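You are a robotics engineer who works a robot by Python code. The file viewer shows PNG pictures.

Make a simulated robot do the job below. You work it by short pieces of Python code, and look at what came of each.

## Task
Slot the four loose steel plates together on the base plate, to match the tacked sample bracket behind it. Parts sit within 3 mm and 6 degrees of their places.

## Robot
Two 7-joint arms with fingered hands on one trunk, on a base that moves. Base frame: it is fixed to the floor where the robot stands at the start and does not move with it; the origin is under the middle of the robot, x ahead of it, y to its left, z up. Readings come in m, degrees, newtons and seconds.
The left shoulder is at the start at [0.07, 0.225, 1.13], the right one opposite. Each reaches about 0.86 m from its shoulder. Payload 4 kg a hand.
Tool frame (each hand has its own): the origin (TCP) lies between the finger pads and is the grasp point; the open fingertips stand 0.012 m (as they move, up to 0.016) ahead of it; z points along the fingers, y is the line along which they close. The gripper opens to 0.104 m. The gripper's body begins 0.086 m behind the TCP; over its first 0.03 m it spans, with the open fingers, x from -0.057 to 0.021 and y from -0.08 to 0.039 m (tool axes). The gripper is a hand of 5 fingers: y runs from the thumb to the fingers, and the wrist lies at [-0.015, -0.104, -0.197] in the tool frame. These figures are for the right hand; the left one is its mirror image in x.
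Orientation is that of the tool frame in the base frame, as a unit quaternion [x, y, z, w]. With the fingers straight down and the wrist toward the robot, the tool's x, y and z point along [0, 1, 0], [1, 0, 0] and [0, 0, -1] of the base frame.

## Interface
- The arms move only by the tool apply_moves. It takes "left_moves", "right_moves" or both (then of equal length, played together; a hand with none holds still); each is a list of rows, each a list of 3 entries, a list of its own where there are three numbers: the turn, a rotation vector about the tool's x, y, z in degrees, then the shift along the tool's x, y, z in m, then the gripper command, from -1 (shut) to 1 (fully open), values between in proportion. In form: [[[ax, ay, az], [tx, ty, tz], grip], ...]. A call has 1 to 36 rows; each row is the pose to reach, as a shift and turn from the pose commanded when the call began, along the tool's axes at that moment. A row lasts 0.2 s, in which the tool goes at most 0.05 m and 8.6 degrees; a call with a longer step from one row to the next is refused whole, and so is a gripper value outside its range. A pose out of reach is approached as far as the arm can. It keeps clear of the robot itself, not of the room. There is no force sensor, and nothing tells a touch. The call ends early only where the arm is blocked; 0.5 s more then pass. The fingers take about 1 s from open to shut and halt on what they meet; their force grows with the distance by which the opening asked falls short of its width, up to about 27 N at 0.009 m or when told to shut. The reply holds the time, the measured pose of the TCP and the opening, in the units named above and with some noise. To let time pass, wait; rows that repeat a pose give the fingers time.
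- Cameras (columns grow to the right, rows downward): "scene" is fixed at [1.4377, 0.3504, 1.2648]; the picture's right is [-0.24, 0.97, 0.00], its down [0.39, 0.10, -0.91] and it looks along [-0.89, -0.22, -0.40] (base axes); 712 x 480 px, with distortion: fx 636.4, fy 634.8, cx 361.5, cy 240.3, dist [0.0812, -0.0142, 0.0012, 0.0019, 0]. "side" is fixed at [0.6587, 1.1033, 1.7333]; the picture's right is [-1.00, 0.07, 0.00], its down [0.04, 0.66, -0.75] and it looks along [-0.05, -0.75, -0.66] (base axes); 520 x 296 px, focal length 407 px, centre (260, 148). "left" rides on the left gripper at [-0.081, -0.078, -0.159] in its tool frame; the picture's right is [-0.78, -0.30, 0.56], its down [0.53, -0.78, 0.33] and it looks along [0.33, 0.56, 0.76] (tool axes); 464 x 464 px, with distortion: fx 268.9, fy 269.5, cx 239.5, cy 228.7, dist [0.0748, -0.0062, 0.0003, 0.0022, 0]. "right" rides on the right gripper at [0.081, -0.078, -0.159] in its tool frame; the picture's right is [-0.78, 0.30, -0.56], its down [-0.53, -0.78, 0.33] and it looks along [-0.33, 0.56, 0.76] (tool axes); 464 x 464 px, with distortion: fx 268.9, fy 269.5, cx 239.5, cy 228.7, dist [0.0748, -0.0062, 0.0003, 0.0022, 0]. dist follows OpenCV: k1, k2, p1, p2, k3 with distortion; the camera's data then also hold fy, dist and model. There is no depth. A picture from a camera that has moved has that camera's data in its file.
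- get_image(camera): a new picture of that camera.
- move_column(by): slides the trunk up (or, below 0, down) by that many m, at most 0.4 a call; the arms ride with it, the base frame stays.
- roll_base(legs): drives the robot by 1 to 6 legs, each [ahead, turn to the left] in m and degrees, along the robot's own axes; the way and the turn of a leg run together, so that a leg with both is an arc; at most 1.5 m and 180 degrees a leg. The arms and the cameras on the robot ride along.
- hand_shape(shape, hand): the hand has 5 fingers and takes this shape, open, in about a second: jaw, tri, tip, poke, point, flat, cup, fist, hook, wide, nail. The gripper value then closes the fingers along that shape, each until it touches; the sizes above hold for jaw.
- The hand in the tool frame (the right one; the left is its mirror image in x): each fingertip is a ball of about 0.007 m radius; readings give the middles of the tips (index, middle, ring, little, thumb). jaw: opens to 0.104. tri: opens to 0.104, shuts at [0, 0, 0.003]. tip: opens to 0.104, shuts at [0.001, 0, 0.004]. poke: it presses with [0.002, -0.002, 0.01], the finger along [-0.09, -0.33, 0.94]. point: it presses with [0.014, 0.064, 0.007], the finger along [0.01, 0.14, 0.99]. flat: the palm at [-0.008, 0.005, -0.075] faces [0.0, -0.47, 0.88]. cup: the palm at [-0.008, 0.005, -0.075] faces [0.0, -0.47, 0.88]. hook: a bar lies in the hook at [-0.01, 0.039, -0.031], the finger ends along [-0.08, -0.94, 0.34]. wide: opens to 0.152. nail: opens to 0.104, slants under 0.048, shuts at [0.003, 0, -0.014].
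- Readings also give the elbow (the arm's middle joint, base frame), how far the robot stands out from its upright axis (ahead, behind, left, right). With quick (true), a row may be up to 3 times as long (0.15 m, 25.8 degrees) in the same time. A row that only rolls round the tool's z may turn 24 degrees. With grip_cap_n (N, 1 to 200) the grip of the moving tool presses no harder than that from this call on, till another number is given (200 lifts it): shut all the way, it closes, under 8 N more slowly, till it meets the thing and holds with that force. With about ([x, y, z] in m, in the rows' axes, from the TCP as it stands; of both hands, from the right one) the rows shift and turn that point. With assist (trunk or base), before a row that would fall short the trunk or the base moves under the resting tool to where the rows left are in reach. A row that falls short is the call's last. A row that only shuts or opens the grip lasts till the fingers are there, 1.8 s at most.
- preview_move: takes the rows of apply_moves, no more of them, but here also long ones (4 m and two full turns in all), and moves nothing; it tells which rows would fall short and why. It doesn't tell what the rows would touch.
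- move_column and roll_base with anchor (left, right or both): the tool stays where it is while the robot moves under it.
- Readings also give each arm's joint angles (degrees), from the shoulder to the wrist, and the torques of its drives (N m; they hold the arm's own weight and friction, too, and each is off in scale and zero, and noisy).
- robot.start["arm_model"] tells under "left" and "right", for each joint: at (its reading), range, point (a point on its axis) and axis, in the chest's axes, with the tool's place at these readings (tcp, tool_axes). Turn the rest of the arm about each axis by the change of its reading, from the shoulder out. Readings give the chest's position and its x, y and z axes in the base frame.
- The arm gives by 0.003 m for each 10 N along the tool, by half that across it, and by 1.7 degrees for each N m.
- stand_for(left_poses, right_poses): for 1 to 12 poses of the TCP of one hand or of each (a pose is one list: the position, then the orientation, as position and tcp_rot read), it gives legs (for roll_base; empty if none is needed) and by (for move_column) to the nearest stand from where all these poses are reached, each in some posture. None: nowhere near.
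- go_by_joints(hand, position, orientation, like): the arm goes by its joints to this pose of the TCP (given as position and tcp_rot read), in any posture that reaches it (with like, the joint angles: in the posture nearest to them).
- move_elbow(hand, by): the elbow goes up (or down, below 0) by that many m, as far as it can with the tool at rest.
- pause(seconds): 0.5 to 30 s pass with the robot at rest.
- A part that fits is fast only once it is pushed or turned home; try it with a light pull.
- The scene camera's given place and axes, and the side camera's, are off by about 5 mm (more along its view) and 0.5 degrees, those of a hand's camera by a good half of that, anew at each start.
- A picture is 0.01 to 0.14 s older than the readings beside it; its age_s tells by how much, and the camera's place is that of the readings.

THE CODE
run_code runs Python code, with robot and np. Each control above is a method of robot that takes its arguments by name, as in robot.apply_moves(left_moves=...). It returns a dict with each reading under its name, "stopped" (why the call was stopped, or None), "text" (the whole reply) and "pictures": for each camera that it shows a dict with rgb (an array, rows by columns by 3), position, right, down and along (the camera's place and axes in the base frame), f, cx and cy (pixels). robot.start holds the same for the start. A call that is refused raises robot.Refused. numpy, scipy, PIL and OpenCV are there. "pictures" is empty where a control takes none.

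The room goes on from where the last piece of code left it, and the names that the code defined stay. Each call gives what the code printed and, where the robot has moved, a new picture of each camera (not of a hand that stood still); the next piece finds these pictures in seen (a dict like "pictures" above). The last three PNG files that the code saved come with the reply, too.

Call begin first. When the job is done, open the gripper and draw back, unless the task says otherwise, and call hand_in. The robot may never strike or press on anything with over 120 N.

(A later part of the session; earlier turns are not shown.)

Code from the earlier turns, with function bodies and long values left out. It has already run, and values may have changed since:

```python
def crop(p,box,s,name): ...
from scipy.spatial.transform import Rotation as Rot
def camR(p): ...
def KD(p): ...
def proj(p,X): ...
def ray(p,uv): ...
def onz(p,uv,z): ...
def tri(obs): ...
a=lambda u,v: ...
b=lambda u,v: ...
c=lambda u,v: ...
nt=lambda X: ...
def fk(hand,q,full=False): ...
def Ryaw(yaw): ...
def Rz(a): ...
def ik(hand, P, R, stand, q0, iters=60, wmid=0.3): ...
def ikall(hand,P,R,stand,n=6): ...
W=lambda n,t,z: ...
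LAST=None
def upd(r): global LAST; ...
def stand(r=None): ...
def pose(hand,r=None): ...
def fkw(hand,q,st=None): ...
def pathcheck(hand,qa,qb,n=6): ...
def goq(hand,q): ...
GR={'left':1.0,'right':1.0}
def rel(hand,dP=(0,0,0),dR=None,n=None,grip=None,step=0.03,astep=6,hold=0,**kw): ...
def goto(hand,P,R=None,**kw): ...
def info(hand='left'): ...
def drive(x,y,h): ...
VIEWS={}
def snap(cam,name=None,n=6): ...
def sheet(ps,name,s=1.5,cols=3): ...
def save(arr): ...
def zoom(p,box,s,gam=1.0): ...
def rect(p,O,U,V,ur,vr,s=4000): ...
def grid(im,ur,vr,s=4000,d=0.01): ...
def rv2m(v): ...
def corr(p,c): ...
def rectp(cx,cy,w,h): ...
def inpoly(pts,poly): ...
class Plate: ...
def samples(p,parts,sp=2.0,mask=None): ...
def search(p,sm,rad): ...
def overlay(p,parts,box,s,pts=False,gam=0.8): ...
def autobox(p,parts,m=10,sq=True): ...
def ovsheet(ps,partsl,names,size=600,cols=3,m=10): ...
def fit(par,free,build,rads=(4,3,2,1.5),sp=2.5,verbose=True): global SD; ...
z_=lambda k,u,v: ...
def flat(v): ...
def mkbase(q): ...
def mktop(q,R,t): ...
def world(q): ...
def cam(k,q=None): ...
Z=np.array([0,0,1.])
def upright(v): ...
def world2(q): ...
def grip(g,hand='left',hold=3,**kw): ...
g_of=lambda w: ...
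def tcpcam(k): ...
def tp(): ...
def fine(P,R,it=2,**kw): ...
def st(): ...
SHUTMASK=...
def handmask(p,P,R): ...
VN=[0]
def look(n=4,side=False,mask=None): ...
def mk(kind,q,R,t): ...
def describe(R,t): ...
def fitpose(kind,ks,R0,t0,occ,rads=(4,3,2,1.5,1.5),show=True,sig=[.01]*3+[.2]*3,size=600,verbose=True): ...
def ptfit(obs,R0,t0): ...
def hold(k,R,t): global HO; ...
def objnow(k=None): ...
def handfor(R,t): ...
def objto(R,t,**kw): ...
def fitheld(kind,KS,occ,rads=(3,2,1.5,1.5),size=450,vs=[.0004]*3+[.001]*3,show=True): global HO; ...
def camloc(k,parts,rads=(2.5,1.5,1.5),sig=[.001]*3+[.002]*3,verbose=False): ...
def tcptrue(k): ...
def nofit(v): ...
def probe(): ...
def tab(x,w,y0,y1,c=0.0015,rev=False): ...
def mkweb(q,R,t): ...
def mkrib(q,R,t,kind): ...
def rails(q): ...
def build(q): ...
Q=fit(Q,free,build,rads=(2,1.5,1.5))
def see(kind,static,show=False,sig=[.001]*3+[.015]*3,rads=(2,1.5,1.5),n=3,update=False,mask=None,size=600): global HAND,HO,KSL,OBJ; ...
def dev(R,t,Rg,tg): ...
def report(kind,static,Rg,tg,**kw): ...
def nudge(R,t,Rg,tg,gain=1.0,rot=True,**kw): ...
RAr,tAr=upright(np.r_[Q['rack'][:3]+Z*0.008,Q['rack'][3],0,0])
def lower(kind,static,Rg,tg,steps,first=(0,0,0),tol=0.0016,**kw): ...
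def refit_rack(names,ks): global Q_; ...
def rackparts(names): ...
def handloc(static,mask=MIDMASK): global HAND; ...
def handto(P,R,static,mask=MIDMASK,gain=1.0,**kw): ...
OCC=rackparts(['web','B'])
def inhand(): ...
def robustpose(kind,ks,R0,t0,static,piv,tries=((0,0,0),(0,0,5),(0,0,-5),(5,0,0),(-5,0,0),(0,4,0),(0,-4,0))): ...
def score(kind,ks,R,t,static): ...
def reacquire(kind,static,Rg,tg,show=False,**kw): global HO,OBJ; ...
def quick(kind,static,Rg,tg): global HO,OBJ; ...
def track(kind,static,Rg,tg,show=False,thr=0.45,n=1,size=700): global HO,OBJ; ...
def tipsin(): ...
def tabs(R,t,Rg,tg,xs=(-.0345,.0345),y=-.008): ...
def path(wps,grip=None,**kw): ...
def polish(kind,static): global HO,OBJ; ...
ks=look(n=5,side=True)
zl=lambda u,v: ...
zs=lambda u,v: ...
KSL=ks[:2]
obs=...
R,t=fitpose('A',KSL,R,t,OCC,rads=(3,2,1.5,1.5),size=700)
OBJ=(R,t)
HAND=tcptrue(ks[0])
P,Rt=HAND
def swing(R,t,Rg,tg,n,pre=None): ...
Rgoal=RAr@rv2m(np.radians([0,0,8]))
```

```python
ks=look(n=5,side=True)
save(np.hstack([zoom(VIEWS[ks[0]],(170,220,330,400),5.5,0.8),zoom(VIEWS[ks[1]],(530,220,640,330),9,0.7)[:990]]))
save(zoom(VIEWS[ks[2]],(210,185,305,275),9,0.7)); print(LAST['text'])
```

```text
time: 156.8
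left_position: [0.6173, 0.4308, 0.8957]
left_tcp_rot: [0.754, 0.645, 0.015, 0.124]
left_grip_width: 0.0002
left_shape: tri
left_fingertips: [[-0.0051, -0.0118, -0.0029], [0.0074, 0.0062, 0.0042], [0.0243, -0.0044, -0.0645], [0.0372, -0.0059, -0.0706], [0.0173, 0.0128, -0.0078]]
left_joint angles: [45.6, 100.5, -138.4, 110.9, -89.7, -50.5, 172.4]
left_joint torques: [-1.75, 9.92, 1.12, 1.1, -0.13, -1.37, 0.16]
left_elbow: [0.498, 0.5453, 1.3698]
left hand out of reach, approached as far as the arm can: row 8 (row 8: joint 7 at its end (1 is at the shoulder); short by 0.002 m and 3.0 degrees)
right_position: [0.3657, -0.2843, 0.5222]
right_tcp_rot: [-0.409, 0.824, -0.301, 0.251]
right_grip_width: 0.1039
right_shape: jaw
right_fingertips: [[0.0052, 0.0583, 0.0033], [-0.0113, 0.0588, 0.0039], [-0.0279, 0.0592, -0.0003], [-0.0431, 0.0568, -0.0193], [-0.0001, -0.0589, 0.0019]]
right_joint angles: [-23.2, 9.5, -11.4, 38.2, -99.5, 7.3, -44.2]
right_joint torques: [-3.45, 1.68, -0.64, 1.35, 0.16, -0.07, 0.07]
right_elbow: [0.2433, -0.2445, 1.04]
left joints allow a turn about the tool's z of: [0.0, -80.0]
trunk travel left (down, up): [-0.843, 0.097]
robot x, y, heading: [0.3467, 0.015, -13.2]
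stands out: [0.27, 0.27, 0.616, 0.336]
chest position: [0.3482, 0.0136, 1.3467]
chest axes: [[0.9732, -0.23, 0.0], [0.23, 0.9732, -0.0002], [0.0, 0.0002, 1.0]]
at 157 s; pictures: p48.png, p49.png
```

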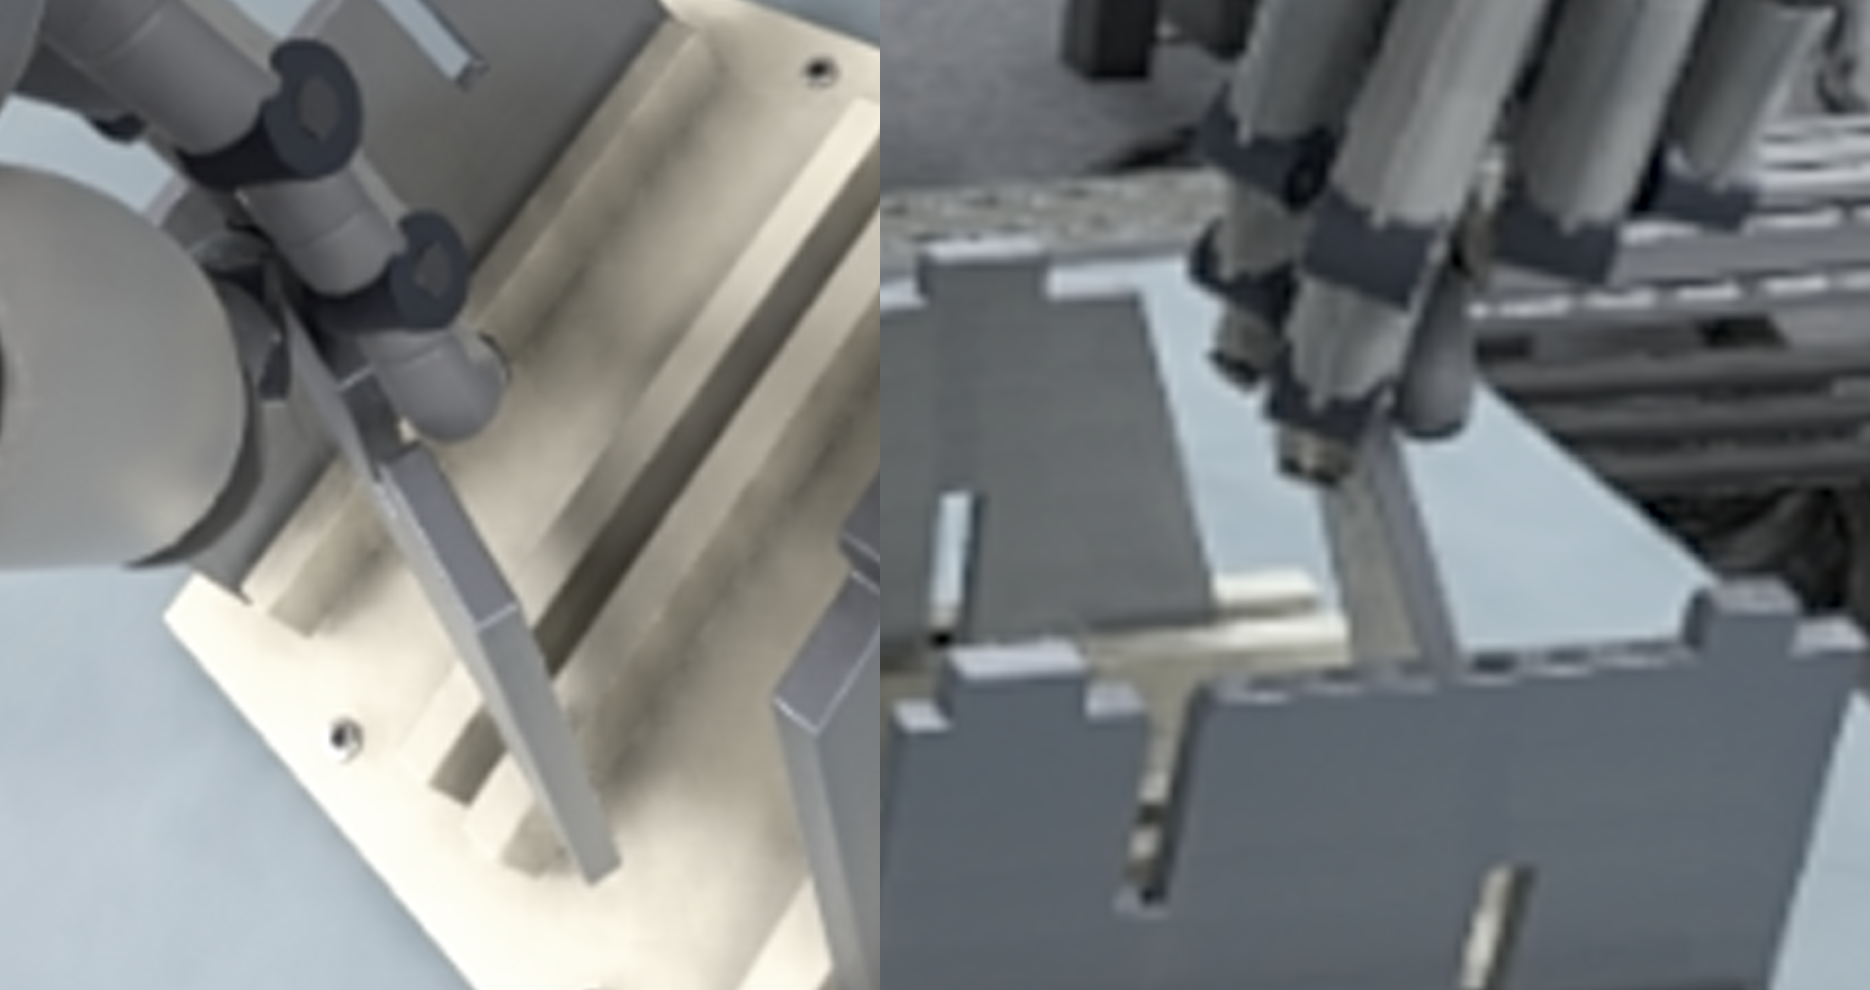

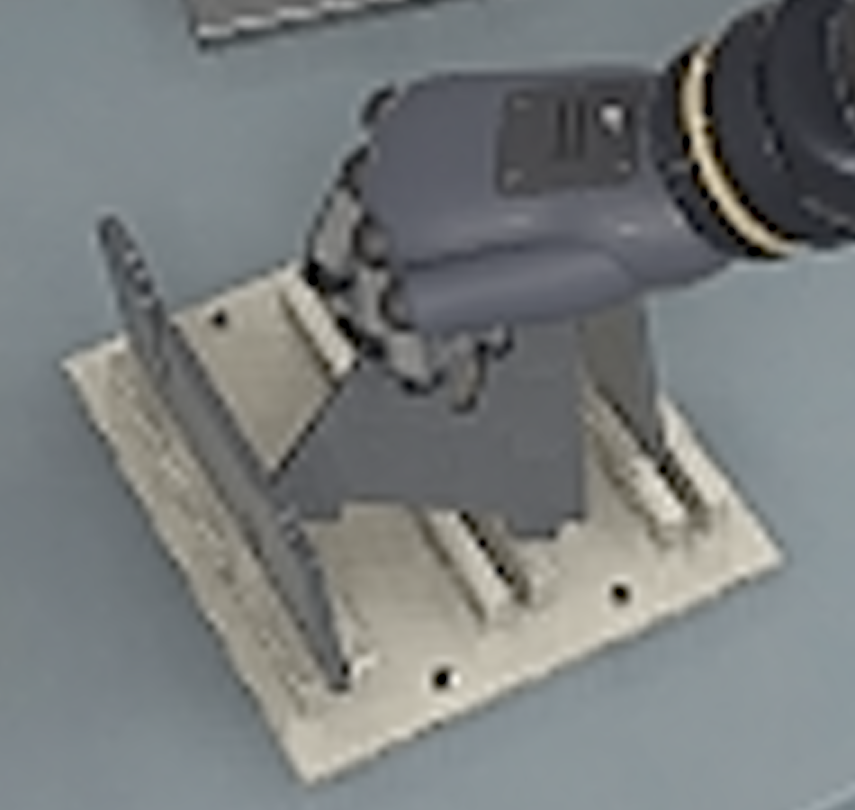

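```python
zl=lambda u,v:(170+u/5.5-.41,220+v/5.5-.41); zs=lambda u,v:(530+(u-880)/9-.44,220+v/9-.44); zd=lambda u,v:(210+u/9-.44,185+v/9-.44)
KSL=ks[:2]; VIEWS[ks[0]]['masks']=[[(0,270),(60,228),(110,188),(165,172),(222,208),(240,226),(262,248),(266,290),(256,303),(240,300),(222,296),(220,320),(200,328),(140,335),(75,435),(70,464),(0,464)],[(205,250),(245,280),(245,305),(215,300)]]
Q['v_'+ks[0]]=np.zeros(6)
obs=[(ks[0],(-.0256,.0705,-.003),zl(478,630)),(ks[0],(-.0256,.0705,.003),zl(517,603)),(ks[0],(-.0498,0,-.003),zl(592,884)),(ks[0],(-.0498,0,.003),zl(622,865)),(ks[0],(-.005,.0705,.003),zl(420,447)),(ks[2],(-.0498,0,0),zd(584,518)),(ks[2],(-.0345,-.008,0),zd(535,537)),(ks[2],(.0345,-.008,0),zd(320,521))]
R,t=ptfit(obs,Rz(-110)@RAr,OBJ[1]); print(dev(R,t,RAr,tAr))
camloc(ks[0],dict(OCC,A=nofit(mk('A',Q,R,t))))
R,t=fitpose('A',ks,R,t,OCC,rads=(3,2,1.5,1.5),size=620); OBJ=(R,t); HAND=tcptrue(ks[0]); P,Rt=HAND; HO=(Rt.T@R,Rt.T@(t-P))
print(dev(R,t,RAr,tAr),inhand()); print(describe(R,t)); tipsin(); print((tabs(*OBJ,RAr,tAr)*1000).round(1))
```

```text
[-0.5  0.8  0.7 -0.1 -0.3  0.8  0.6 -0.6 -0.3 -0.9  0.2  0.2 -0.4  0.2 -0.9  0.1]
along 43.0 up 27.5 across 16.7 mm | lean -6.4 yaw -104.2 tip 29.0
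n 269 wrms 0.25 inl 0.88
sd [0.4 0.3 0.8 2.6 6.7 3.8]
along 40.5 up 26.2 across 16.4 mm | lean -6.2 yaw -106.5 tip 28.8 in hand t [ 35.  -11.2  51.1] rot [17.3 26.2 76.6]
t [620.6 460.  840.2] yaw 2.99 lean 17.59 tip 18.52
tips [[0.7, 66.6, 9.4], [19.3, 53.4, 5.7], [21.6, 105.8, -42.9], [23.2, 105.0, -57.2], [29.1, 58.8, -7.0]] 0.0002
[[ 53.8  16.  -10.9]
 [ 29.9  38.   50. ]]
at 157 s; pictures: p50.png
```

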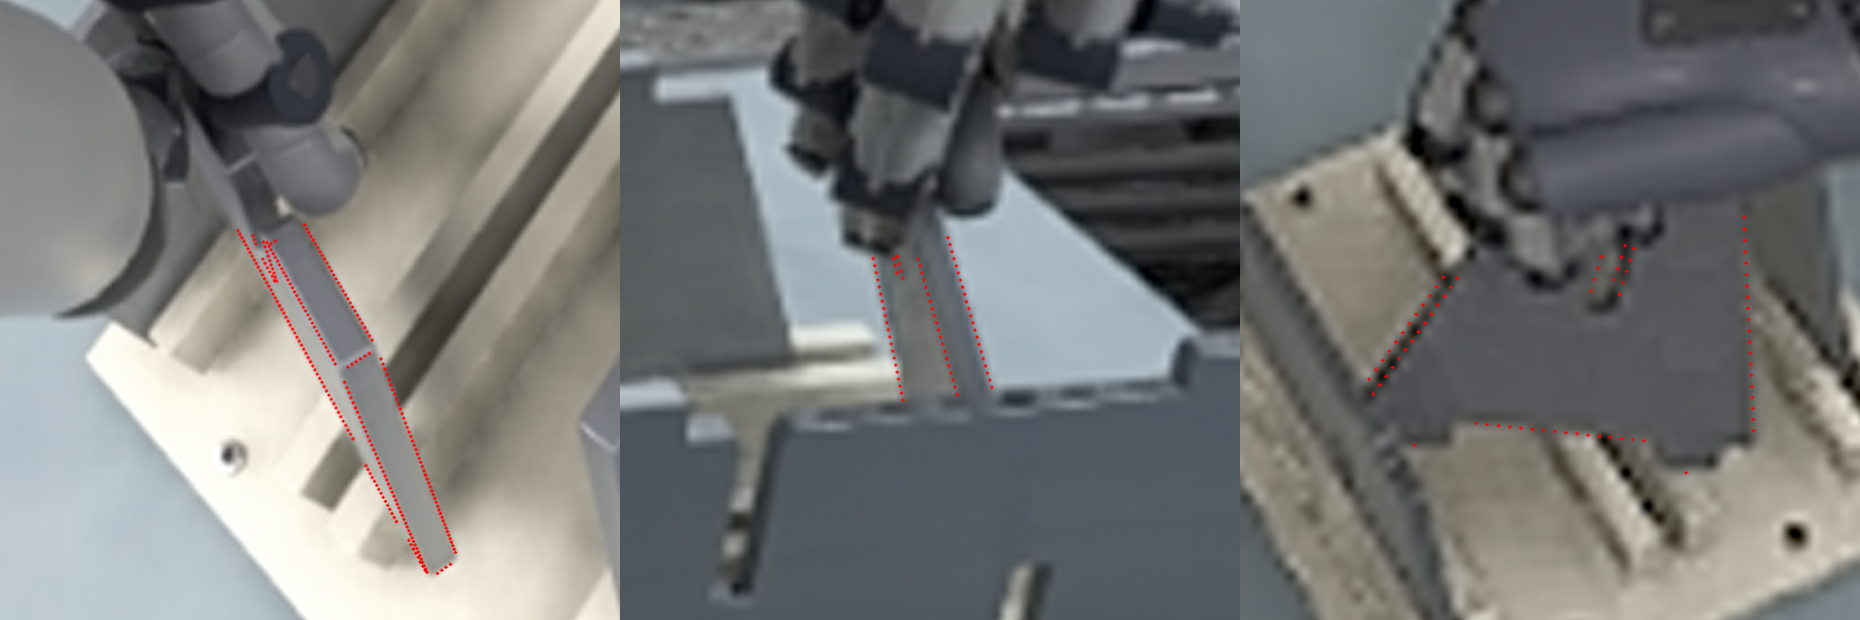

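```python
def wps_for(R,t,Rg,tg,n,pre=None):
    dR=Rot.from_matrix(Rg@R.T).as_rotvec(); P=HAND[0]; wps=[] if pre is None else [(np.array(pre),np.eye(3))]; pre=np.zeros(3) if pre is None else np.array(pre)
    for s in np.arange(1,n+1)/n:
        m=rv2m(dR*s); wps.append((t+pre+(tg-t-pre)*s+m@(P-t)-P,m))
    return wps
def torows(wps):
    P,R=pose('left'); return [[list(map(float,R.T@Rot.from_matrix(dR).as_rotvec(degrees=True))),list(map(float,R.T@np.array(d))),float(GR['left'])] for d,dR in wps]
for yw in (0,180):
    Rgoal=Rz(yw)@RAr@rv2m(np.radians([0,0,10])); tg=tAr+Z*0.028
    w=wps_for(*OBJ,Rgoal,tg,20,pre=Z*0.004-RAr[:,2]*0.012); Rh=w[-1][1]@HAND[1]
    print(yw,'hand axes in rack (u,up,n):',(RAr.T@Rh).T.round(2).tolist(),'tcp',(RAr.T@(HAND[0]+w[-1][0]-tAr)*1000).round(0))
    print(robot.preview_move(left_moves=torows(w))['text'][:700])
    q=np.array(LAST['left_joint angles'])
    for d,m in w[::4]:
        q,err,mg,el=ik('left',HAND[0]+d,m@HAND[1],stand(),q); print('   ',q.round(0),round(err,4))
```

```text
0 hand axes in rack (u,up,n): [[0.24, -0.45, -0.86], [0.97, 0.12, 0.21], [0.01, -0.89, 0.46]] tcp [ 2. 90.  9.]
left hand would fall short: row 8 (row 8: joint 3, 7 at its end (1 is at the shoulder); short by 0.002 m and 3.0 degrees; another posture of the arm reaches the last pose; with assist the robot looks for a place from which the rows are in reach)
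left fingertips at the last pose, as now bent (base frame): [[0.636, 0.41, 0.906], [0.624, 0.428, 0.896], [0.583, 0.401, 0.949], [0.57, 0.396, 0.949], [0.609, 0.43, 0.903]]
    [-12.  97. -89. 112. -84. -61. 172.] 0.0
    [-13.  93. -89. 118. -67. -71. 172.] 0.0017
    [-18.  88. -80. 123. -50. -82. 172.] 0.0163
    [-37.  82. -53. 128. -34. -89. 172.] 0.0293
    [-53.  -5.  24. 130. -34. -50. 101.] 0.0
    [-44.  -6.  20. 130. -39. -71. 114.] 0.0
180 hand axes in rack (u,up,n): [[-0.24, -0.45, 0.86], [-0.97, 0.12, -0.21], [-0.01, -0.89, -0.46]] tcp [-2. 90. -9.]
left hand would fall short: row 3, 4, 5, 6, 7, 8, 9, 10, 11, 12, 13, 14, 15, 16, 17, 18, 19, 20, 21 (row 3: joint 7 at its end (1 is at the shoulder); short by 0.001 m and 4.0 degrees; another posture of the arm reaches the last pose; with assist the robot looks for a place from which the rows are in reach)
left fingertips at the last pose, as now bent (base frame): [[0.611, 0.421, 0.906], [0.623, 0.404, 0.896], [0.665, 0.431, 0.949], [0.677, 0.435, 0.948], [0.638, 0.402, 0.903]]
    [-12.  97. -89. 112. -84. -61. 172.] 0.0
    [ -25.  100.  -75.  108. -100.  -55.  172.] 0.0494
    [ -60.  107.  -44.  102. -110.  -59.  172.] 0.0887
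    [ -66.  117.  -36.   99. -116.  -64.  172.] 0.1485
    [ -66.  126.  -35.   96. -122.  -68.  172.] 0.2037
    [ -66.  136.  -35.   93. -128.  -73.  172.] 0.2415
at 157 s; pictures: scene, side
```

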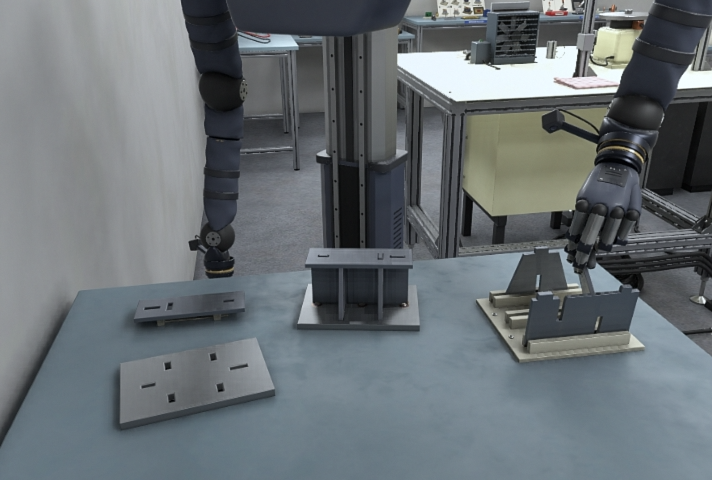

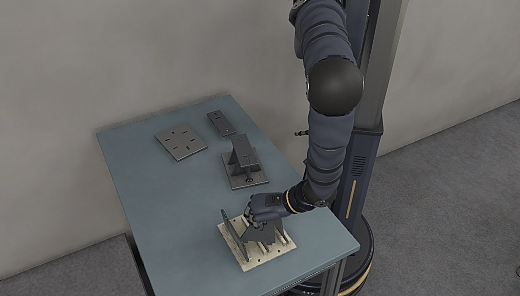

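```python
def swivel(hand,P,R,st,q0,n=60,step=4):
    """postures along the elbow's circle, limits ignored"""
    out=[]
    for sg in (1,-1):
        q=np.array(q0,float); prev=None; L=[]
        Rb=Rz(st[2]); Pc=Rb.T@(P-np.array([st[0],st[1],st[3]])); Rc=Rb.T@R
        for i in range(n):
            for it in range(4):
                p,r,pts,axs=fk(hand,q,True); e=np.r_[Pc-p,0.3*Rot.from_matrix(Rc@r.T).as_rotvec()]; J=np.vstack([np.cross(axs,p-pts).T,0.3*axs.T]); q=q+np.degrees(np.linalg.pinv(J,1e-4)@e)
            L.append((q.copy(),Rb@pts[3]+np.array([st[0],st[1],st[3]])))
            v=np.linalg.svd(J)[2][-1]; v=v*np.sign(v@prev) if prev is not None else v*sg; prev=v; q=q+step*v
        out=L[::-1]+out if sg==-1 else L
    return out
for q,el in swivel('left',*HAND,stand(),LAST['left_joint angles'],n=50,step=6)[::4]: print(q.round(0),nt(el).round(2))
before=VIEWS[KSL[0]]
upd(robot.pause(seconds=0.6)); p=snap('left',n=3); print(LAST['left_fingertips'])
save(np.hstack([zoom(before,(170,220,330,400),3.5,0.8),zoom(p,(170,220,330,400),3.5,0.8),128+3*(zoom(p,(170,220,330,400),3.5)-zoom(before,(170,220,330,400),3.5))]))
```

```text
[ 127.  174. -128.  111. -271.  -52.  301.] [0.35 0.2  1.14]
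[ 117.  165. -136.  111. -261.  -37.  300.] [0.36 0.25 1.19]
[ 109.  156. -143.  111. -247.  -25.  293.] [0.39 0.29 1.24]
[ 104.  149. -146.  111. -230.  -18.  281.] [0.41 0.31 1.26]
[ 100.  145. -148.  111. -213.  -14.  266.] [0.43 0.32 1.28]
[  98.  142. -150.  111. -195.  -13.  251.] [0.45 0.33 1.29]
[  96.  139. -151.  111. -177.  -12.  235.] [0.46 0.33 1.3 ]
[  94.  136. -152.  111. -160.  -13.  219.] [0.48 0.33 1.31]
[  91.  132. -153.  111. -142.  -15.  203.] [0.5  0.34 1.33]
[  87.  127. -154.  111. -125.  -19.  189.] [0.53 0.34 1.34]
[  80.  119. -155.  111. -109.  -28.  179.] [0.57 0.33 1.36]
[  67.  109. -152.  111.  -97.  -40.  174.] [0.63 0.31 1.37]
[  50.  102. -141.  111.  -91.  -48.  173.] [0.67 0.3  1.37]
[  37.   99. -131.  111.  -89.  -52.  173.] [0.69 0.29 1.37]
[  19.   98. -115.  111.  -87.  -55.  173.] [0.7  0.28 1.37]
[  1.  97. -99. 111. -85. -58. 173.] [0.71 0.27 1.37]
[-17.  97. -83. 111. -84. -60. 173.] [0.72 0.26 1.36]
[-35.  97. -68. 111. -83. -63. 174.] [0.73 0.26 1.36]
[-52.  99. -52. 111. -81. -66. 174.] [0.74 0.24 1.36]
[-70. 102. -38. 111. -78. -70. 175.] [0.76 0.23 1.35]
[-88. 110. -28. 111. -73. -79. 178.] [0.79 0.19 1.33]
[-101.  121.  -25.  111.  -65.  -92.  182.] [0.81 0.14 1.3 ]
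[-111.  133.  -28.  111.  -55. -105.  190.] [0.82 0.08 1.25]
[-120.  145.  -32.  111.  -43. -115.  200.] [0.81 0.03 1.2 ]
[-127.  155.  -37.  111.  -29. -122.  211.] [ 0.78 -0.01  1.16]
[[-0.0051, -0.0118, -0.0029], [0.0074, 0.0062, 0.0042], [0.0243, -0.0044, -0.0645], [0.0372, -0.0059, -0.0706], [0.0173, 0.0128, -0.0078]]
at 157 s; pictures: scene, side, p51.png
```

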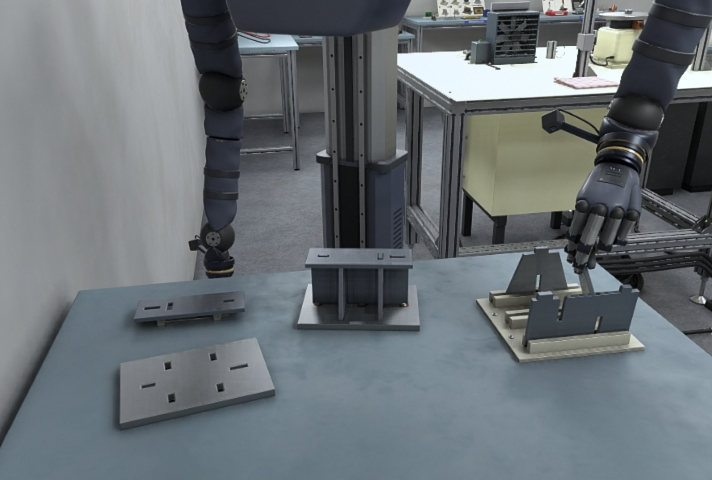

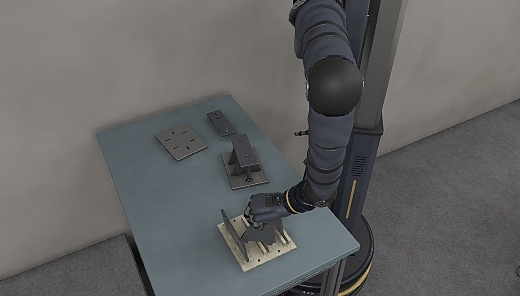

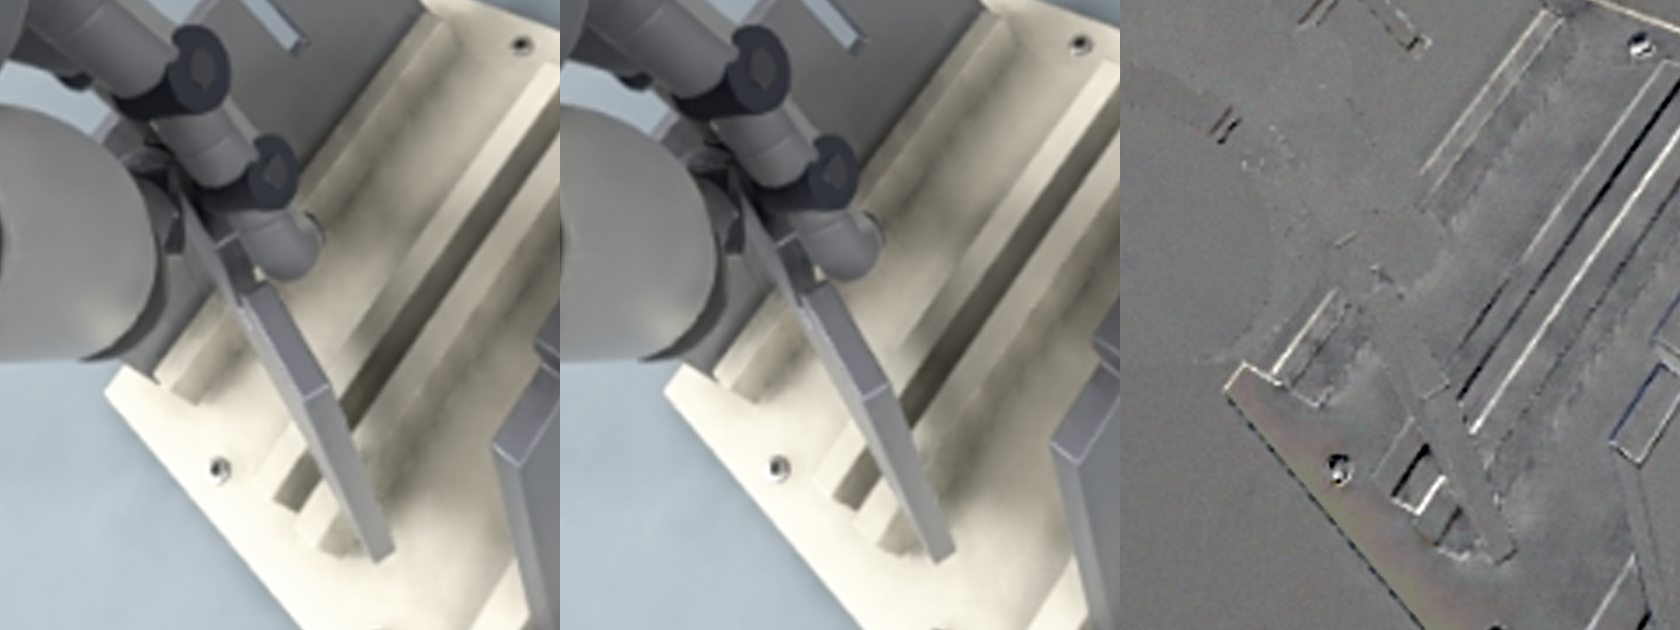

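```python
def follow(poses,stands,q):
    worst=99;e_=0;out=[]
    for (P_,R_),st_ in zip(poses,stands):
        q,err,mg,el=ik('left',P_,R_,st_,q,iters=14,wmid=0.08); out.append((q.round(0),round(mg),round(err,3)))
    return out
st0=np.array(stand()); Rgoal=RAr@rv2m(np.radians([0,0,10]))
w=wps_for(*OBJ,Rgoal,tAr+Z*0.028,14,pre=Z*0.004-RAr[:,2]*0.012); ps=[(HAND[0]+d,m@HAND[1]) for d,m in w]
for back,dh,dz in [(0,0,0),(0.1,0,0),(0.18,0,0),(0,30,0),(0.1,30,0),(0.1,45,0),(0.15,25,-0.1),(0.15,0,-0.1),(0.1,0,0.09),(0,40,0.09),(0.2,37,-0.1)]:
    h=np.radians(st0[2]); st1=st0+[-back*np.cos(h),-back*np.sin(h),dh,dz]
    o=follow([ps[0]]*8+ps,[st0+(st1-st0)*s for s in np.arange(1,9)/8]+[st1]*len(ps),np.array(LAST['left_joint angles']))
    print(back,dh,dz,'marg',[x[1] for x in o],'err',max(x[2] for x in o),o[7][0],o[-1][0])
```

```text
0 0 0 marg [1, 0, 0, 0, 0, 0, 0, 0, 0, 1, 0, 0, 0, 0, 0, 0, 0, 0, 0, 0, 0, 6, 13] err 0.047 [   7.   97. -106.  112.  -86.  -59.  172.] [-51.  43.  -6. 130. -21. -99. 159.]
0.1 0 0 marg [1, 1, 2, 2, 3, 3, 4, 5, 5, 8, 9, 10, 10, 9, 8, 7, 5, 3, 0, 0, 0, 0, 2] err 0.006 [  21.   98. -101.  113.  -77.  -40.  167.] [ -16.   60.  -33.  122.    0. -108.  170.]
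0.18 0 0 marg [1, 2, 3, 5, 6, 8, 10, 13, 13, 18, 20, 21, 21, 20, 19, 18, 16, 14, 12, 10, 9, 8, 7] err 0.0 [ 31.  93. -97. 109. -65. -28. 159.] [   3.   56.  -41.  112.    5. -108.  164.]
0 30 0 marg [2, 4, 6, 8, 11, 15, 21, 31, 31, 29, 27, 25, 23, 22, 21, 20, 20, 20, 20, 21, 20, 16, 12] err 0.0 [ 34.  84. -90. 113. -69. -10. 141.] [  -2.   40.  -44.  120.  -22. -103.  139.]
0.1 30 0 marg [3, 6, 10, 16, 26, 33, 35, 38, 38, 35, 33, 32, 30, 30, 29, 29, 29, 30, 30, 25, 20, 16, 12] err 0.0 [  56.   71. -104.  106.  -17.  -11.   98.] [  10.   26.  -43.  106.  -25. -103.  130.]
0.1 45 0 marg [4, 9, 17, 31, 34, 37, 32, 28, 29, 36, 43, 41, 39, 38, 38, 38, 38, 39, 35, 30, 25, 21, 18] err 0.0 [  72.   49. -119.   97.   -4.   -8.   91.] [ 19.  13. -52.  94. -28. -97. 123.]
0.15 25 -0.1 marg [3, 6, 12, 23, 23, 23, 25, 27, 27, 24, 22, 20, 19, 18, 17, 17, 18, 19, 19, 13, 7, 3, 0] err 0.0 [ 40.  80. -70. 117.  43. -21.  42.] [  15.   21.  -32.  114.  -27. -115.  114.]
0.15 0 -0.1 marg [1, 1, 2, 3, 4, 6, 9, 14, 16, 17, 14, 12, 10, 9, 7, 6, 6, 6, 7, 6, 1, 0, 0] err 0.028 [ 39. 112. -98. 125. -65. -20. 158.] [  23.   76.  -61.  131.   25. -114.  172.]
0.1 0 0.09 marg [1, 1, 1, 2, 2, 2, 2, 2, 2, 4, 6, 7, 7, 7, 7, 7, 7, 7, 8, 9, 11, 14, 17] err 0.0 [ 14.  82. -99.  96. -78. -45. 170.] [-23.  37. -18. 105. -21. -93. 155.]
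0 40 0.09 marg [3, 5, 8, 10, 12, 14, 13, 7, 7, 38, 43, 45, 44, 43, 42, 42, 41, 42, 42, 41, 38, 34, 30] err 0.0 [ 41.  62. -98.  93. -97.  -8. 165.] [ -1.  24. -43.  97. -34. -85. 133.]
0.2 37 -0.1 marg [4, 11, 25, 26, 28, 31, 36, 42, 42, 40, 38, 36, 35, 34, 34, 34, 35, 28, 22, 17, 12, 8, 5] err 0.0 [ 73.  54. -99. 102.  52. -22.  39.] [  33.    9.  -48.   93.  -23. -110.  118.]
at 157 s; pictures: none, as the robot has not moved
```

```python
CROSSMASK=[(0,270),(60,228),(110,188),(165,172),(222,208),(240,226),(262,248),(266,290),(256,303),(243,303),(222,296),(220,320),(200,328),(140,335),(75,435),(70,464),(0,464)]
SHUTMASK0=SHUTMASK; SHUTMASK=CROSSMASK
ref=snap('left',n=3); refbox=(170,220,330,400)
def same(show=False):
    p=snap('left',n=3); print('tips',(np.array(LAST['left_fingertips'])[[0,1,4]]*1000).round(1).tolist())
    if show: save(np.hstack([zoom(ref,refbox,3.5,0.8),zoom(p,refbox,3.5,0.8)]))
d=Z*0.008-RAr[:,2]*0.010
w=[(d*s,Rz(2*s)) for s in (0.15,0.4,0.7,0.9,1)]
print(robot.preview_move(left_moves=torows(w))['text'][:300])
path(w); info(); same(True)
```

```text
every row is in reach
left fingertips at the last pose, as now bent (base frame): [[0.597, 0.425, 0.905], [0.617, 0.435, 0.899], [0.596, 0.464, 0.962], [0.594, 0.477, 0.966], [0.622, 0.446, 0.911]]
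left p [0.6075 0.4292 0.9028] nt [0.7305 0.1399] yaw -6.1 z [ 0.183 -0.162 -0.97 ] q [38.8, 100.4, -134.2, 113.1, -87.0, -53.4, 171.0] elb [0.68 0.29 1.38] w 0.0002
tips [[-5.1, -11.8, -2.9], [7.4, 6.2, 4.2], [17.3, 12.8, -7.8]]
at 159 s; pictures: scene, left, side, p52.png
```

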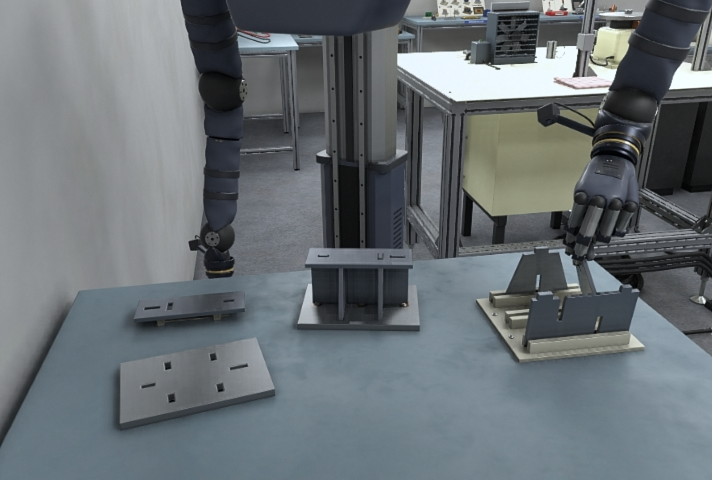

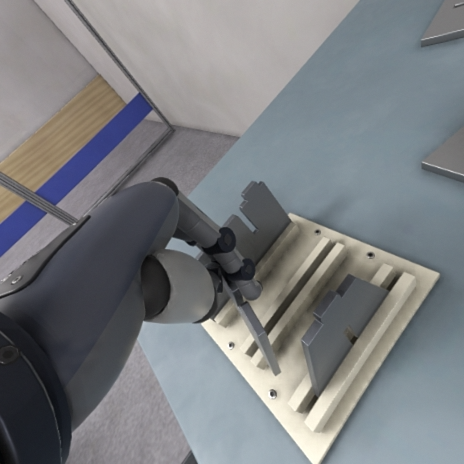

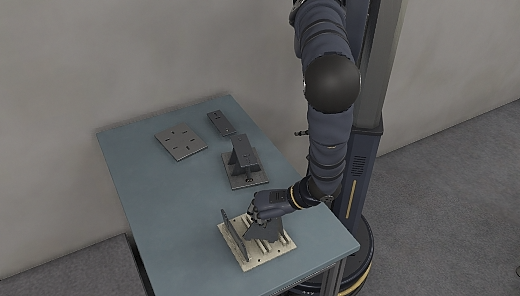

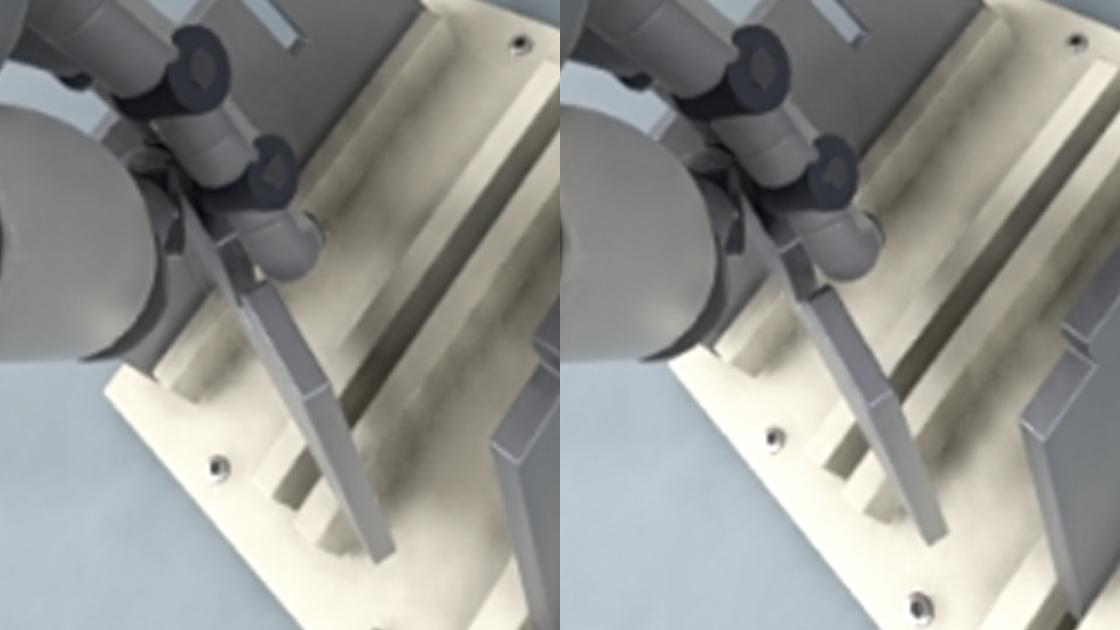

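```python
def track2(show=False):
    global HO,OBJ
    R,t,R0,t0=see('A',OCC,sig=[.002]*3+[.06]*3,rads=(4,3,2,1.5),n=2); s=score('A',KSL,R,t,OCC)
    P,Rt=HAND; piv=P+Rt@np.array([.012,.009,-.002])
    for a_ in (3,6,10):
        dR=rv2m(R0[:,2]*np.radians(a_)); R2,t2=fitpose('A',KSL,dR@R0,piv+dR@(t0-piv),OCC,rads=(3,2,1.5),show=False,sig=[.002]*3+[.05]*3,verbose=False); s2=score('A',KSL,R2,t2,OCC)
        if s2>s: s,R,t=s2,R2,t2
    OBJ=(R,t); HO=(Rt.T@R,Rt.T@(t-P)); print('%.1f sc %.2f'%(LAST['time'],s),describe(R,t),inhand(),(tabs(*OBJ,RAr,tAr)*1000).round(1).tolist())
    if show: ovsheet([cam(k) for k in KSL],[dict({k:nofit(v) for k,v in OCC.items()},A=mk('A',Q,R,t))]*2,['A'],size=600)
track2(); upd(robot.pause(seconds=1)); track2(True); tipsin()
```

```text
159.1 sc 0.68 t [614.1 458.5 845.9] yaw 4.21 lean 17.57 tip 21.53 in hand t [36.3 -7.7 53. ] rot [14.8 28.7 77.1] [[54.2, 20.2, -16.8], [32.0, 45.5, 43.4]]
160.1 sc 0.69 t [615.4 459.  844.3] yaw 4.24 lean 17.47 tip 21.68 in hand t [37.2 -7.2 54.6] rot [14.7 28.9 76.9] [[54.0, 18.5, -15.4], [31.9, 44.0, 44.8]]
tips [[1.0, 70.9, 9.1], [18.8, 56.7, 5.6], [24.6, 109.2, -42.8], [26.2, 108.3, -57.0], [29.0, 61.6, -7.0]] 0.0002
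at 160 s; pictures: scene, side, p53.png
```

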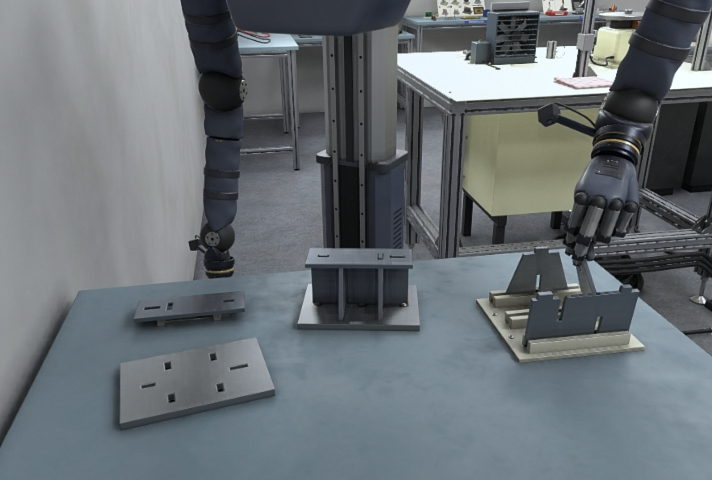

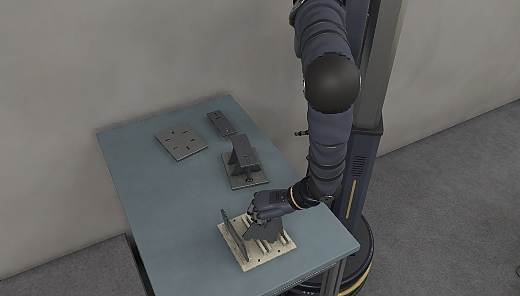

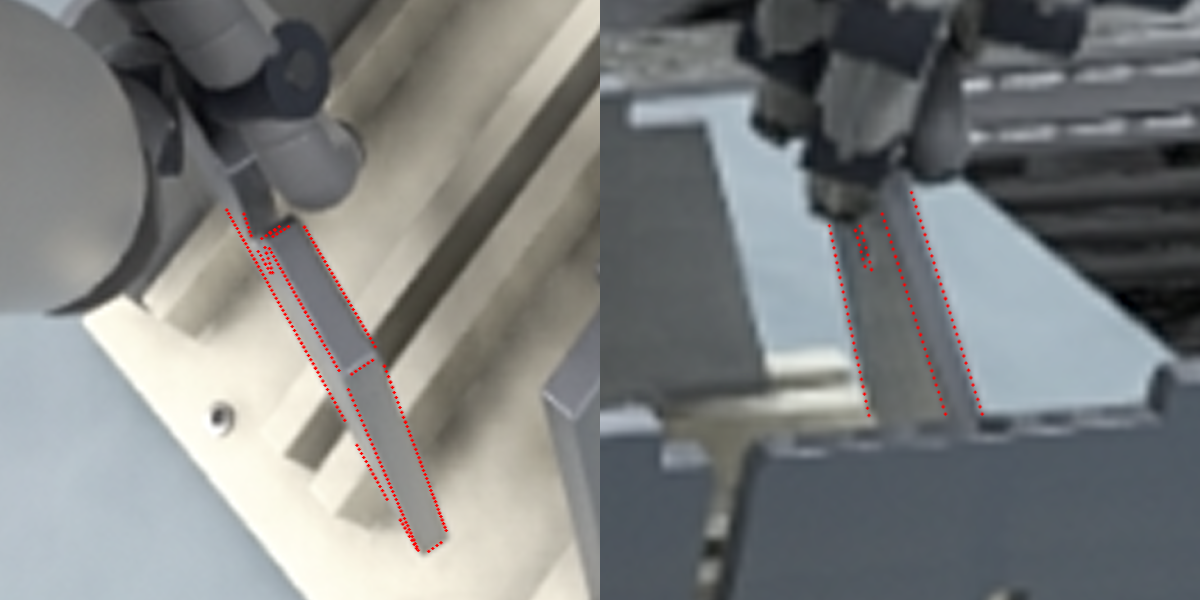

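```python
rel('left',Z*0.008-RAr[:,2]*0.003,n=4); track2(); info()
r=upd(robot.roll_base(legs=[[0,30]],anchor='left')); print(r['text'][:200]); info(); print(r['robot x, y, heading']); track2(True); tipsin()
```

```text
161.1 sc 0.65 t [614.2 457.8 851.5] yaw 4.37 lean 17.60 tip 21.60 in hand t [37.7 -7.1 55.1] rot [14.8 28.9 76.8] [[53.5, 25.7, -17.1], [31.5, 51.1, 43.2]]
left p [0.6068 0.428  0.9111] nt [0.7294 0.1391] yaw -6.1 z [ 0.183 -0.162 -0.97 ] q [30.7, 100.7, -127.3, 114.4, -86.5, -54.8, 170.9] elb [0.69 0.28 1.38] w 0.0002
time: 166.2
left_position: [0.6009, 0.4294, 0.9112]
left_tcp_rot: [0.741, 0.661, 0.015, 0.123]
left_grip_width: 0.0002
left_shape: tri
left_fingertips: [[-0.0051, -0.0118, -0.0029], [0.0074, 0.0062, 0
left p [0.6009 0.4294 0.9112] nt [0.7246 0.1428] yaw -5.7 z [ 0.185 -0.162 -0.969] q [44.0, 85.5, -100.1, 115.3, -59.6, -11.9, 134.2] elb [0.49 0.41 1.31] w 0.0002
[0.3464, 0.0125, 17.4]
166.2 sc 0.65 t [610.2 460.5 851.6] yaw 4.55 lean 17.51 tip 22.51 in hand t [38.3 -6.1 55.9] rot [14.2 29.6 77.1] [[57.4, 25.4, -19.3], [35.7, 51.8, 40.6]]
tips [[1.2, 72.7, 9.2], [18.7, 58.3, 5.6], [25.3, 110.6, -42.7], [26.9, 109.7, -57.0], [29.0, 63.0, -6.9]] 0.0002
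at 166 s; pictures: scene, right, left, side, p54.png
```

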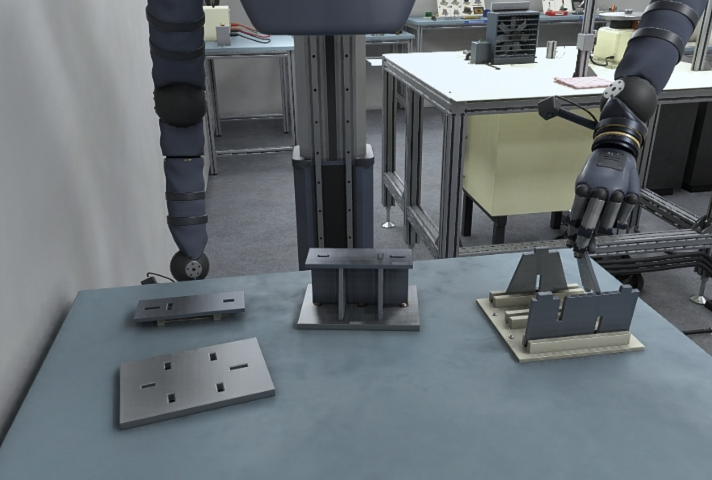

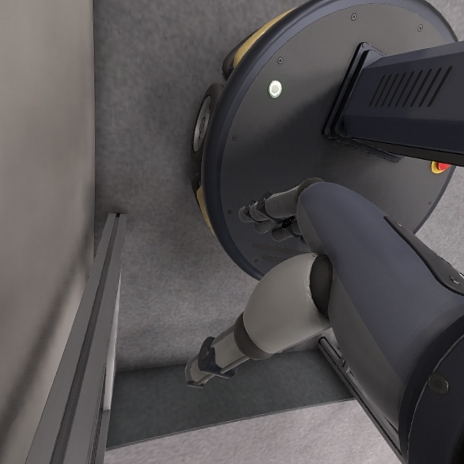

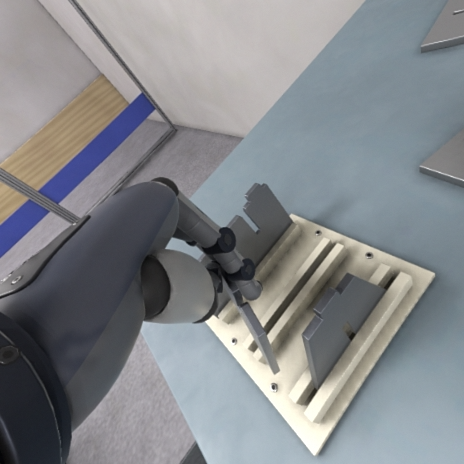

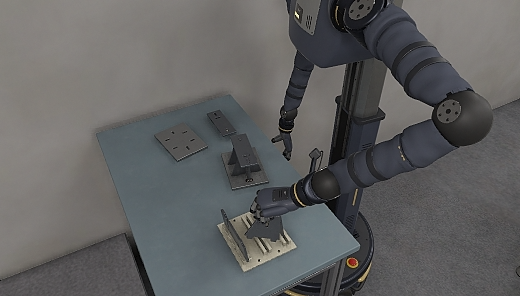

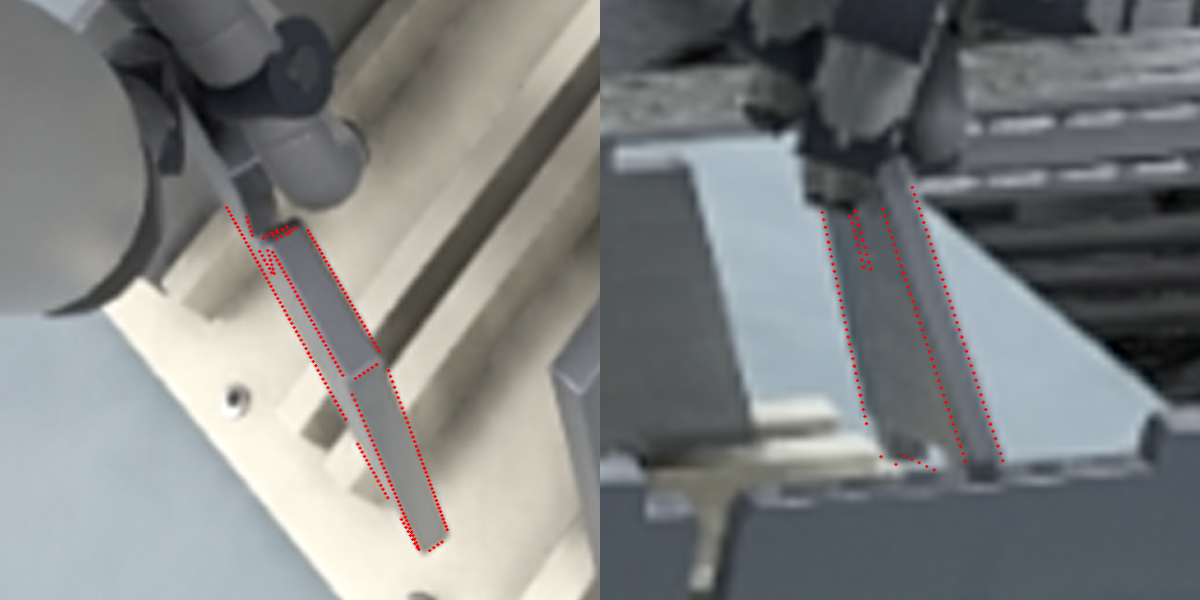

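```python
Rgoal=RAr@rv2m(np.radians([0,0,15])); tg=tAr+Z*0.038+RAr[:,0]*0.012
w=wps_for(*OBJ,Rgoal,tg,24,pre=-RAr[:,2]*0.004)
R,t=OBJ; V=mk('A',Q,R,t).edges()[0]
for d,m in w[::3]:
    X=((V-HAND[0])@m.T+HAND[0]+d-tAr)@RAr*1000; print('across %.0f..%.0f lowest %.0f'%(X[:,2].min(),X[:,2].max(),X[:,1].min()+8))
pv=robot.preview_move(left_moves=torows(w))['text']; print(pv[:300])
if pv.startswith('every'):
    path(w); info(); track2(True); tipsin()
```

```text
across -51..47 lowest 22
across -50..48 lowest 22
across -47..48 lowest 21
across -43..45 lowest 22
across -37..40 lowest 22
across -31..33 lowest 23
across -23..24 lowest 25
across -13..14 lowest 26
across -3..3 lowest 28
every row is in reach
left fingertips at the last pose, as now bent (base frame): [[0.634, 0.414, 0.922], [0.622, 0.432, 0.911], [0.58, 0.405, 0.965], [0.568, 0.4, 0.964], [0.607, 0.434, 0.919]]
left p [0.6292 0.4245 0.9187] nt [0.7484 0.1267] yaw 101.7 z [ 0.404  0.207 -0.891] q [24.6, 51.7, -75.2, 122.0, -4.1, -110.2, 158.6] elb [0.54 0.31 1.15] w 0.0002
171.7 sc 0.64 t [613.6 430.5 854.9] yaw 113.31 lean 1.16 tip 19.56 in hand t [39.3 -2.1 52.3] rot [12.  33.5 78.7] [[-13.3, 29.8, -3.0], [51.7, 52.9, -1.8]]
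tips [[2.8, 70.4, 9.1], [18.4, 53.6, 6.3], [28.0, 106.2, -42.5], [29.2, 105.1, -56.7], [29.1, 59.0, -6.9]] 0.0002
at 172 s; pictures: scene, left, side, p55.png
```

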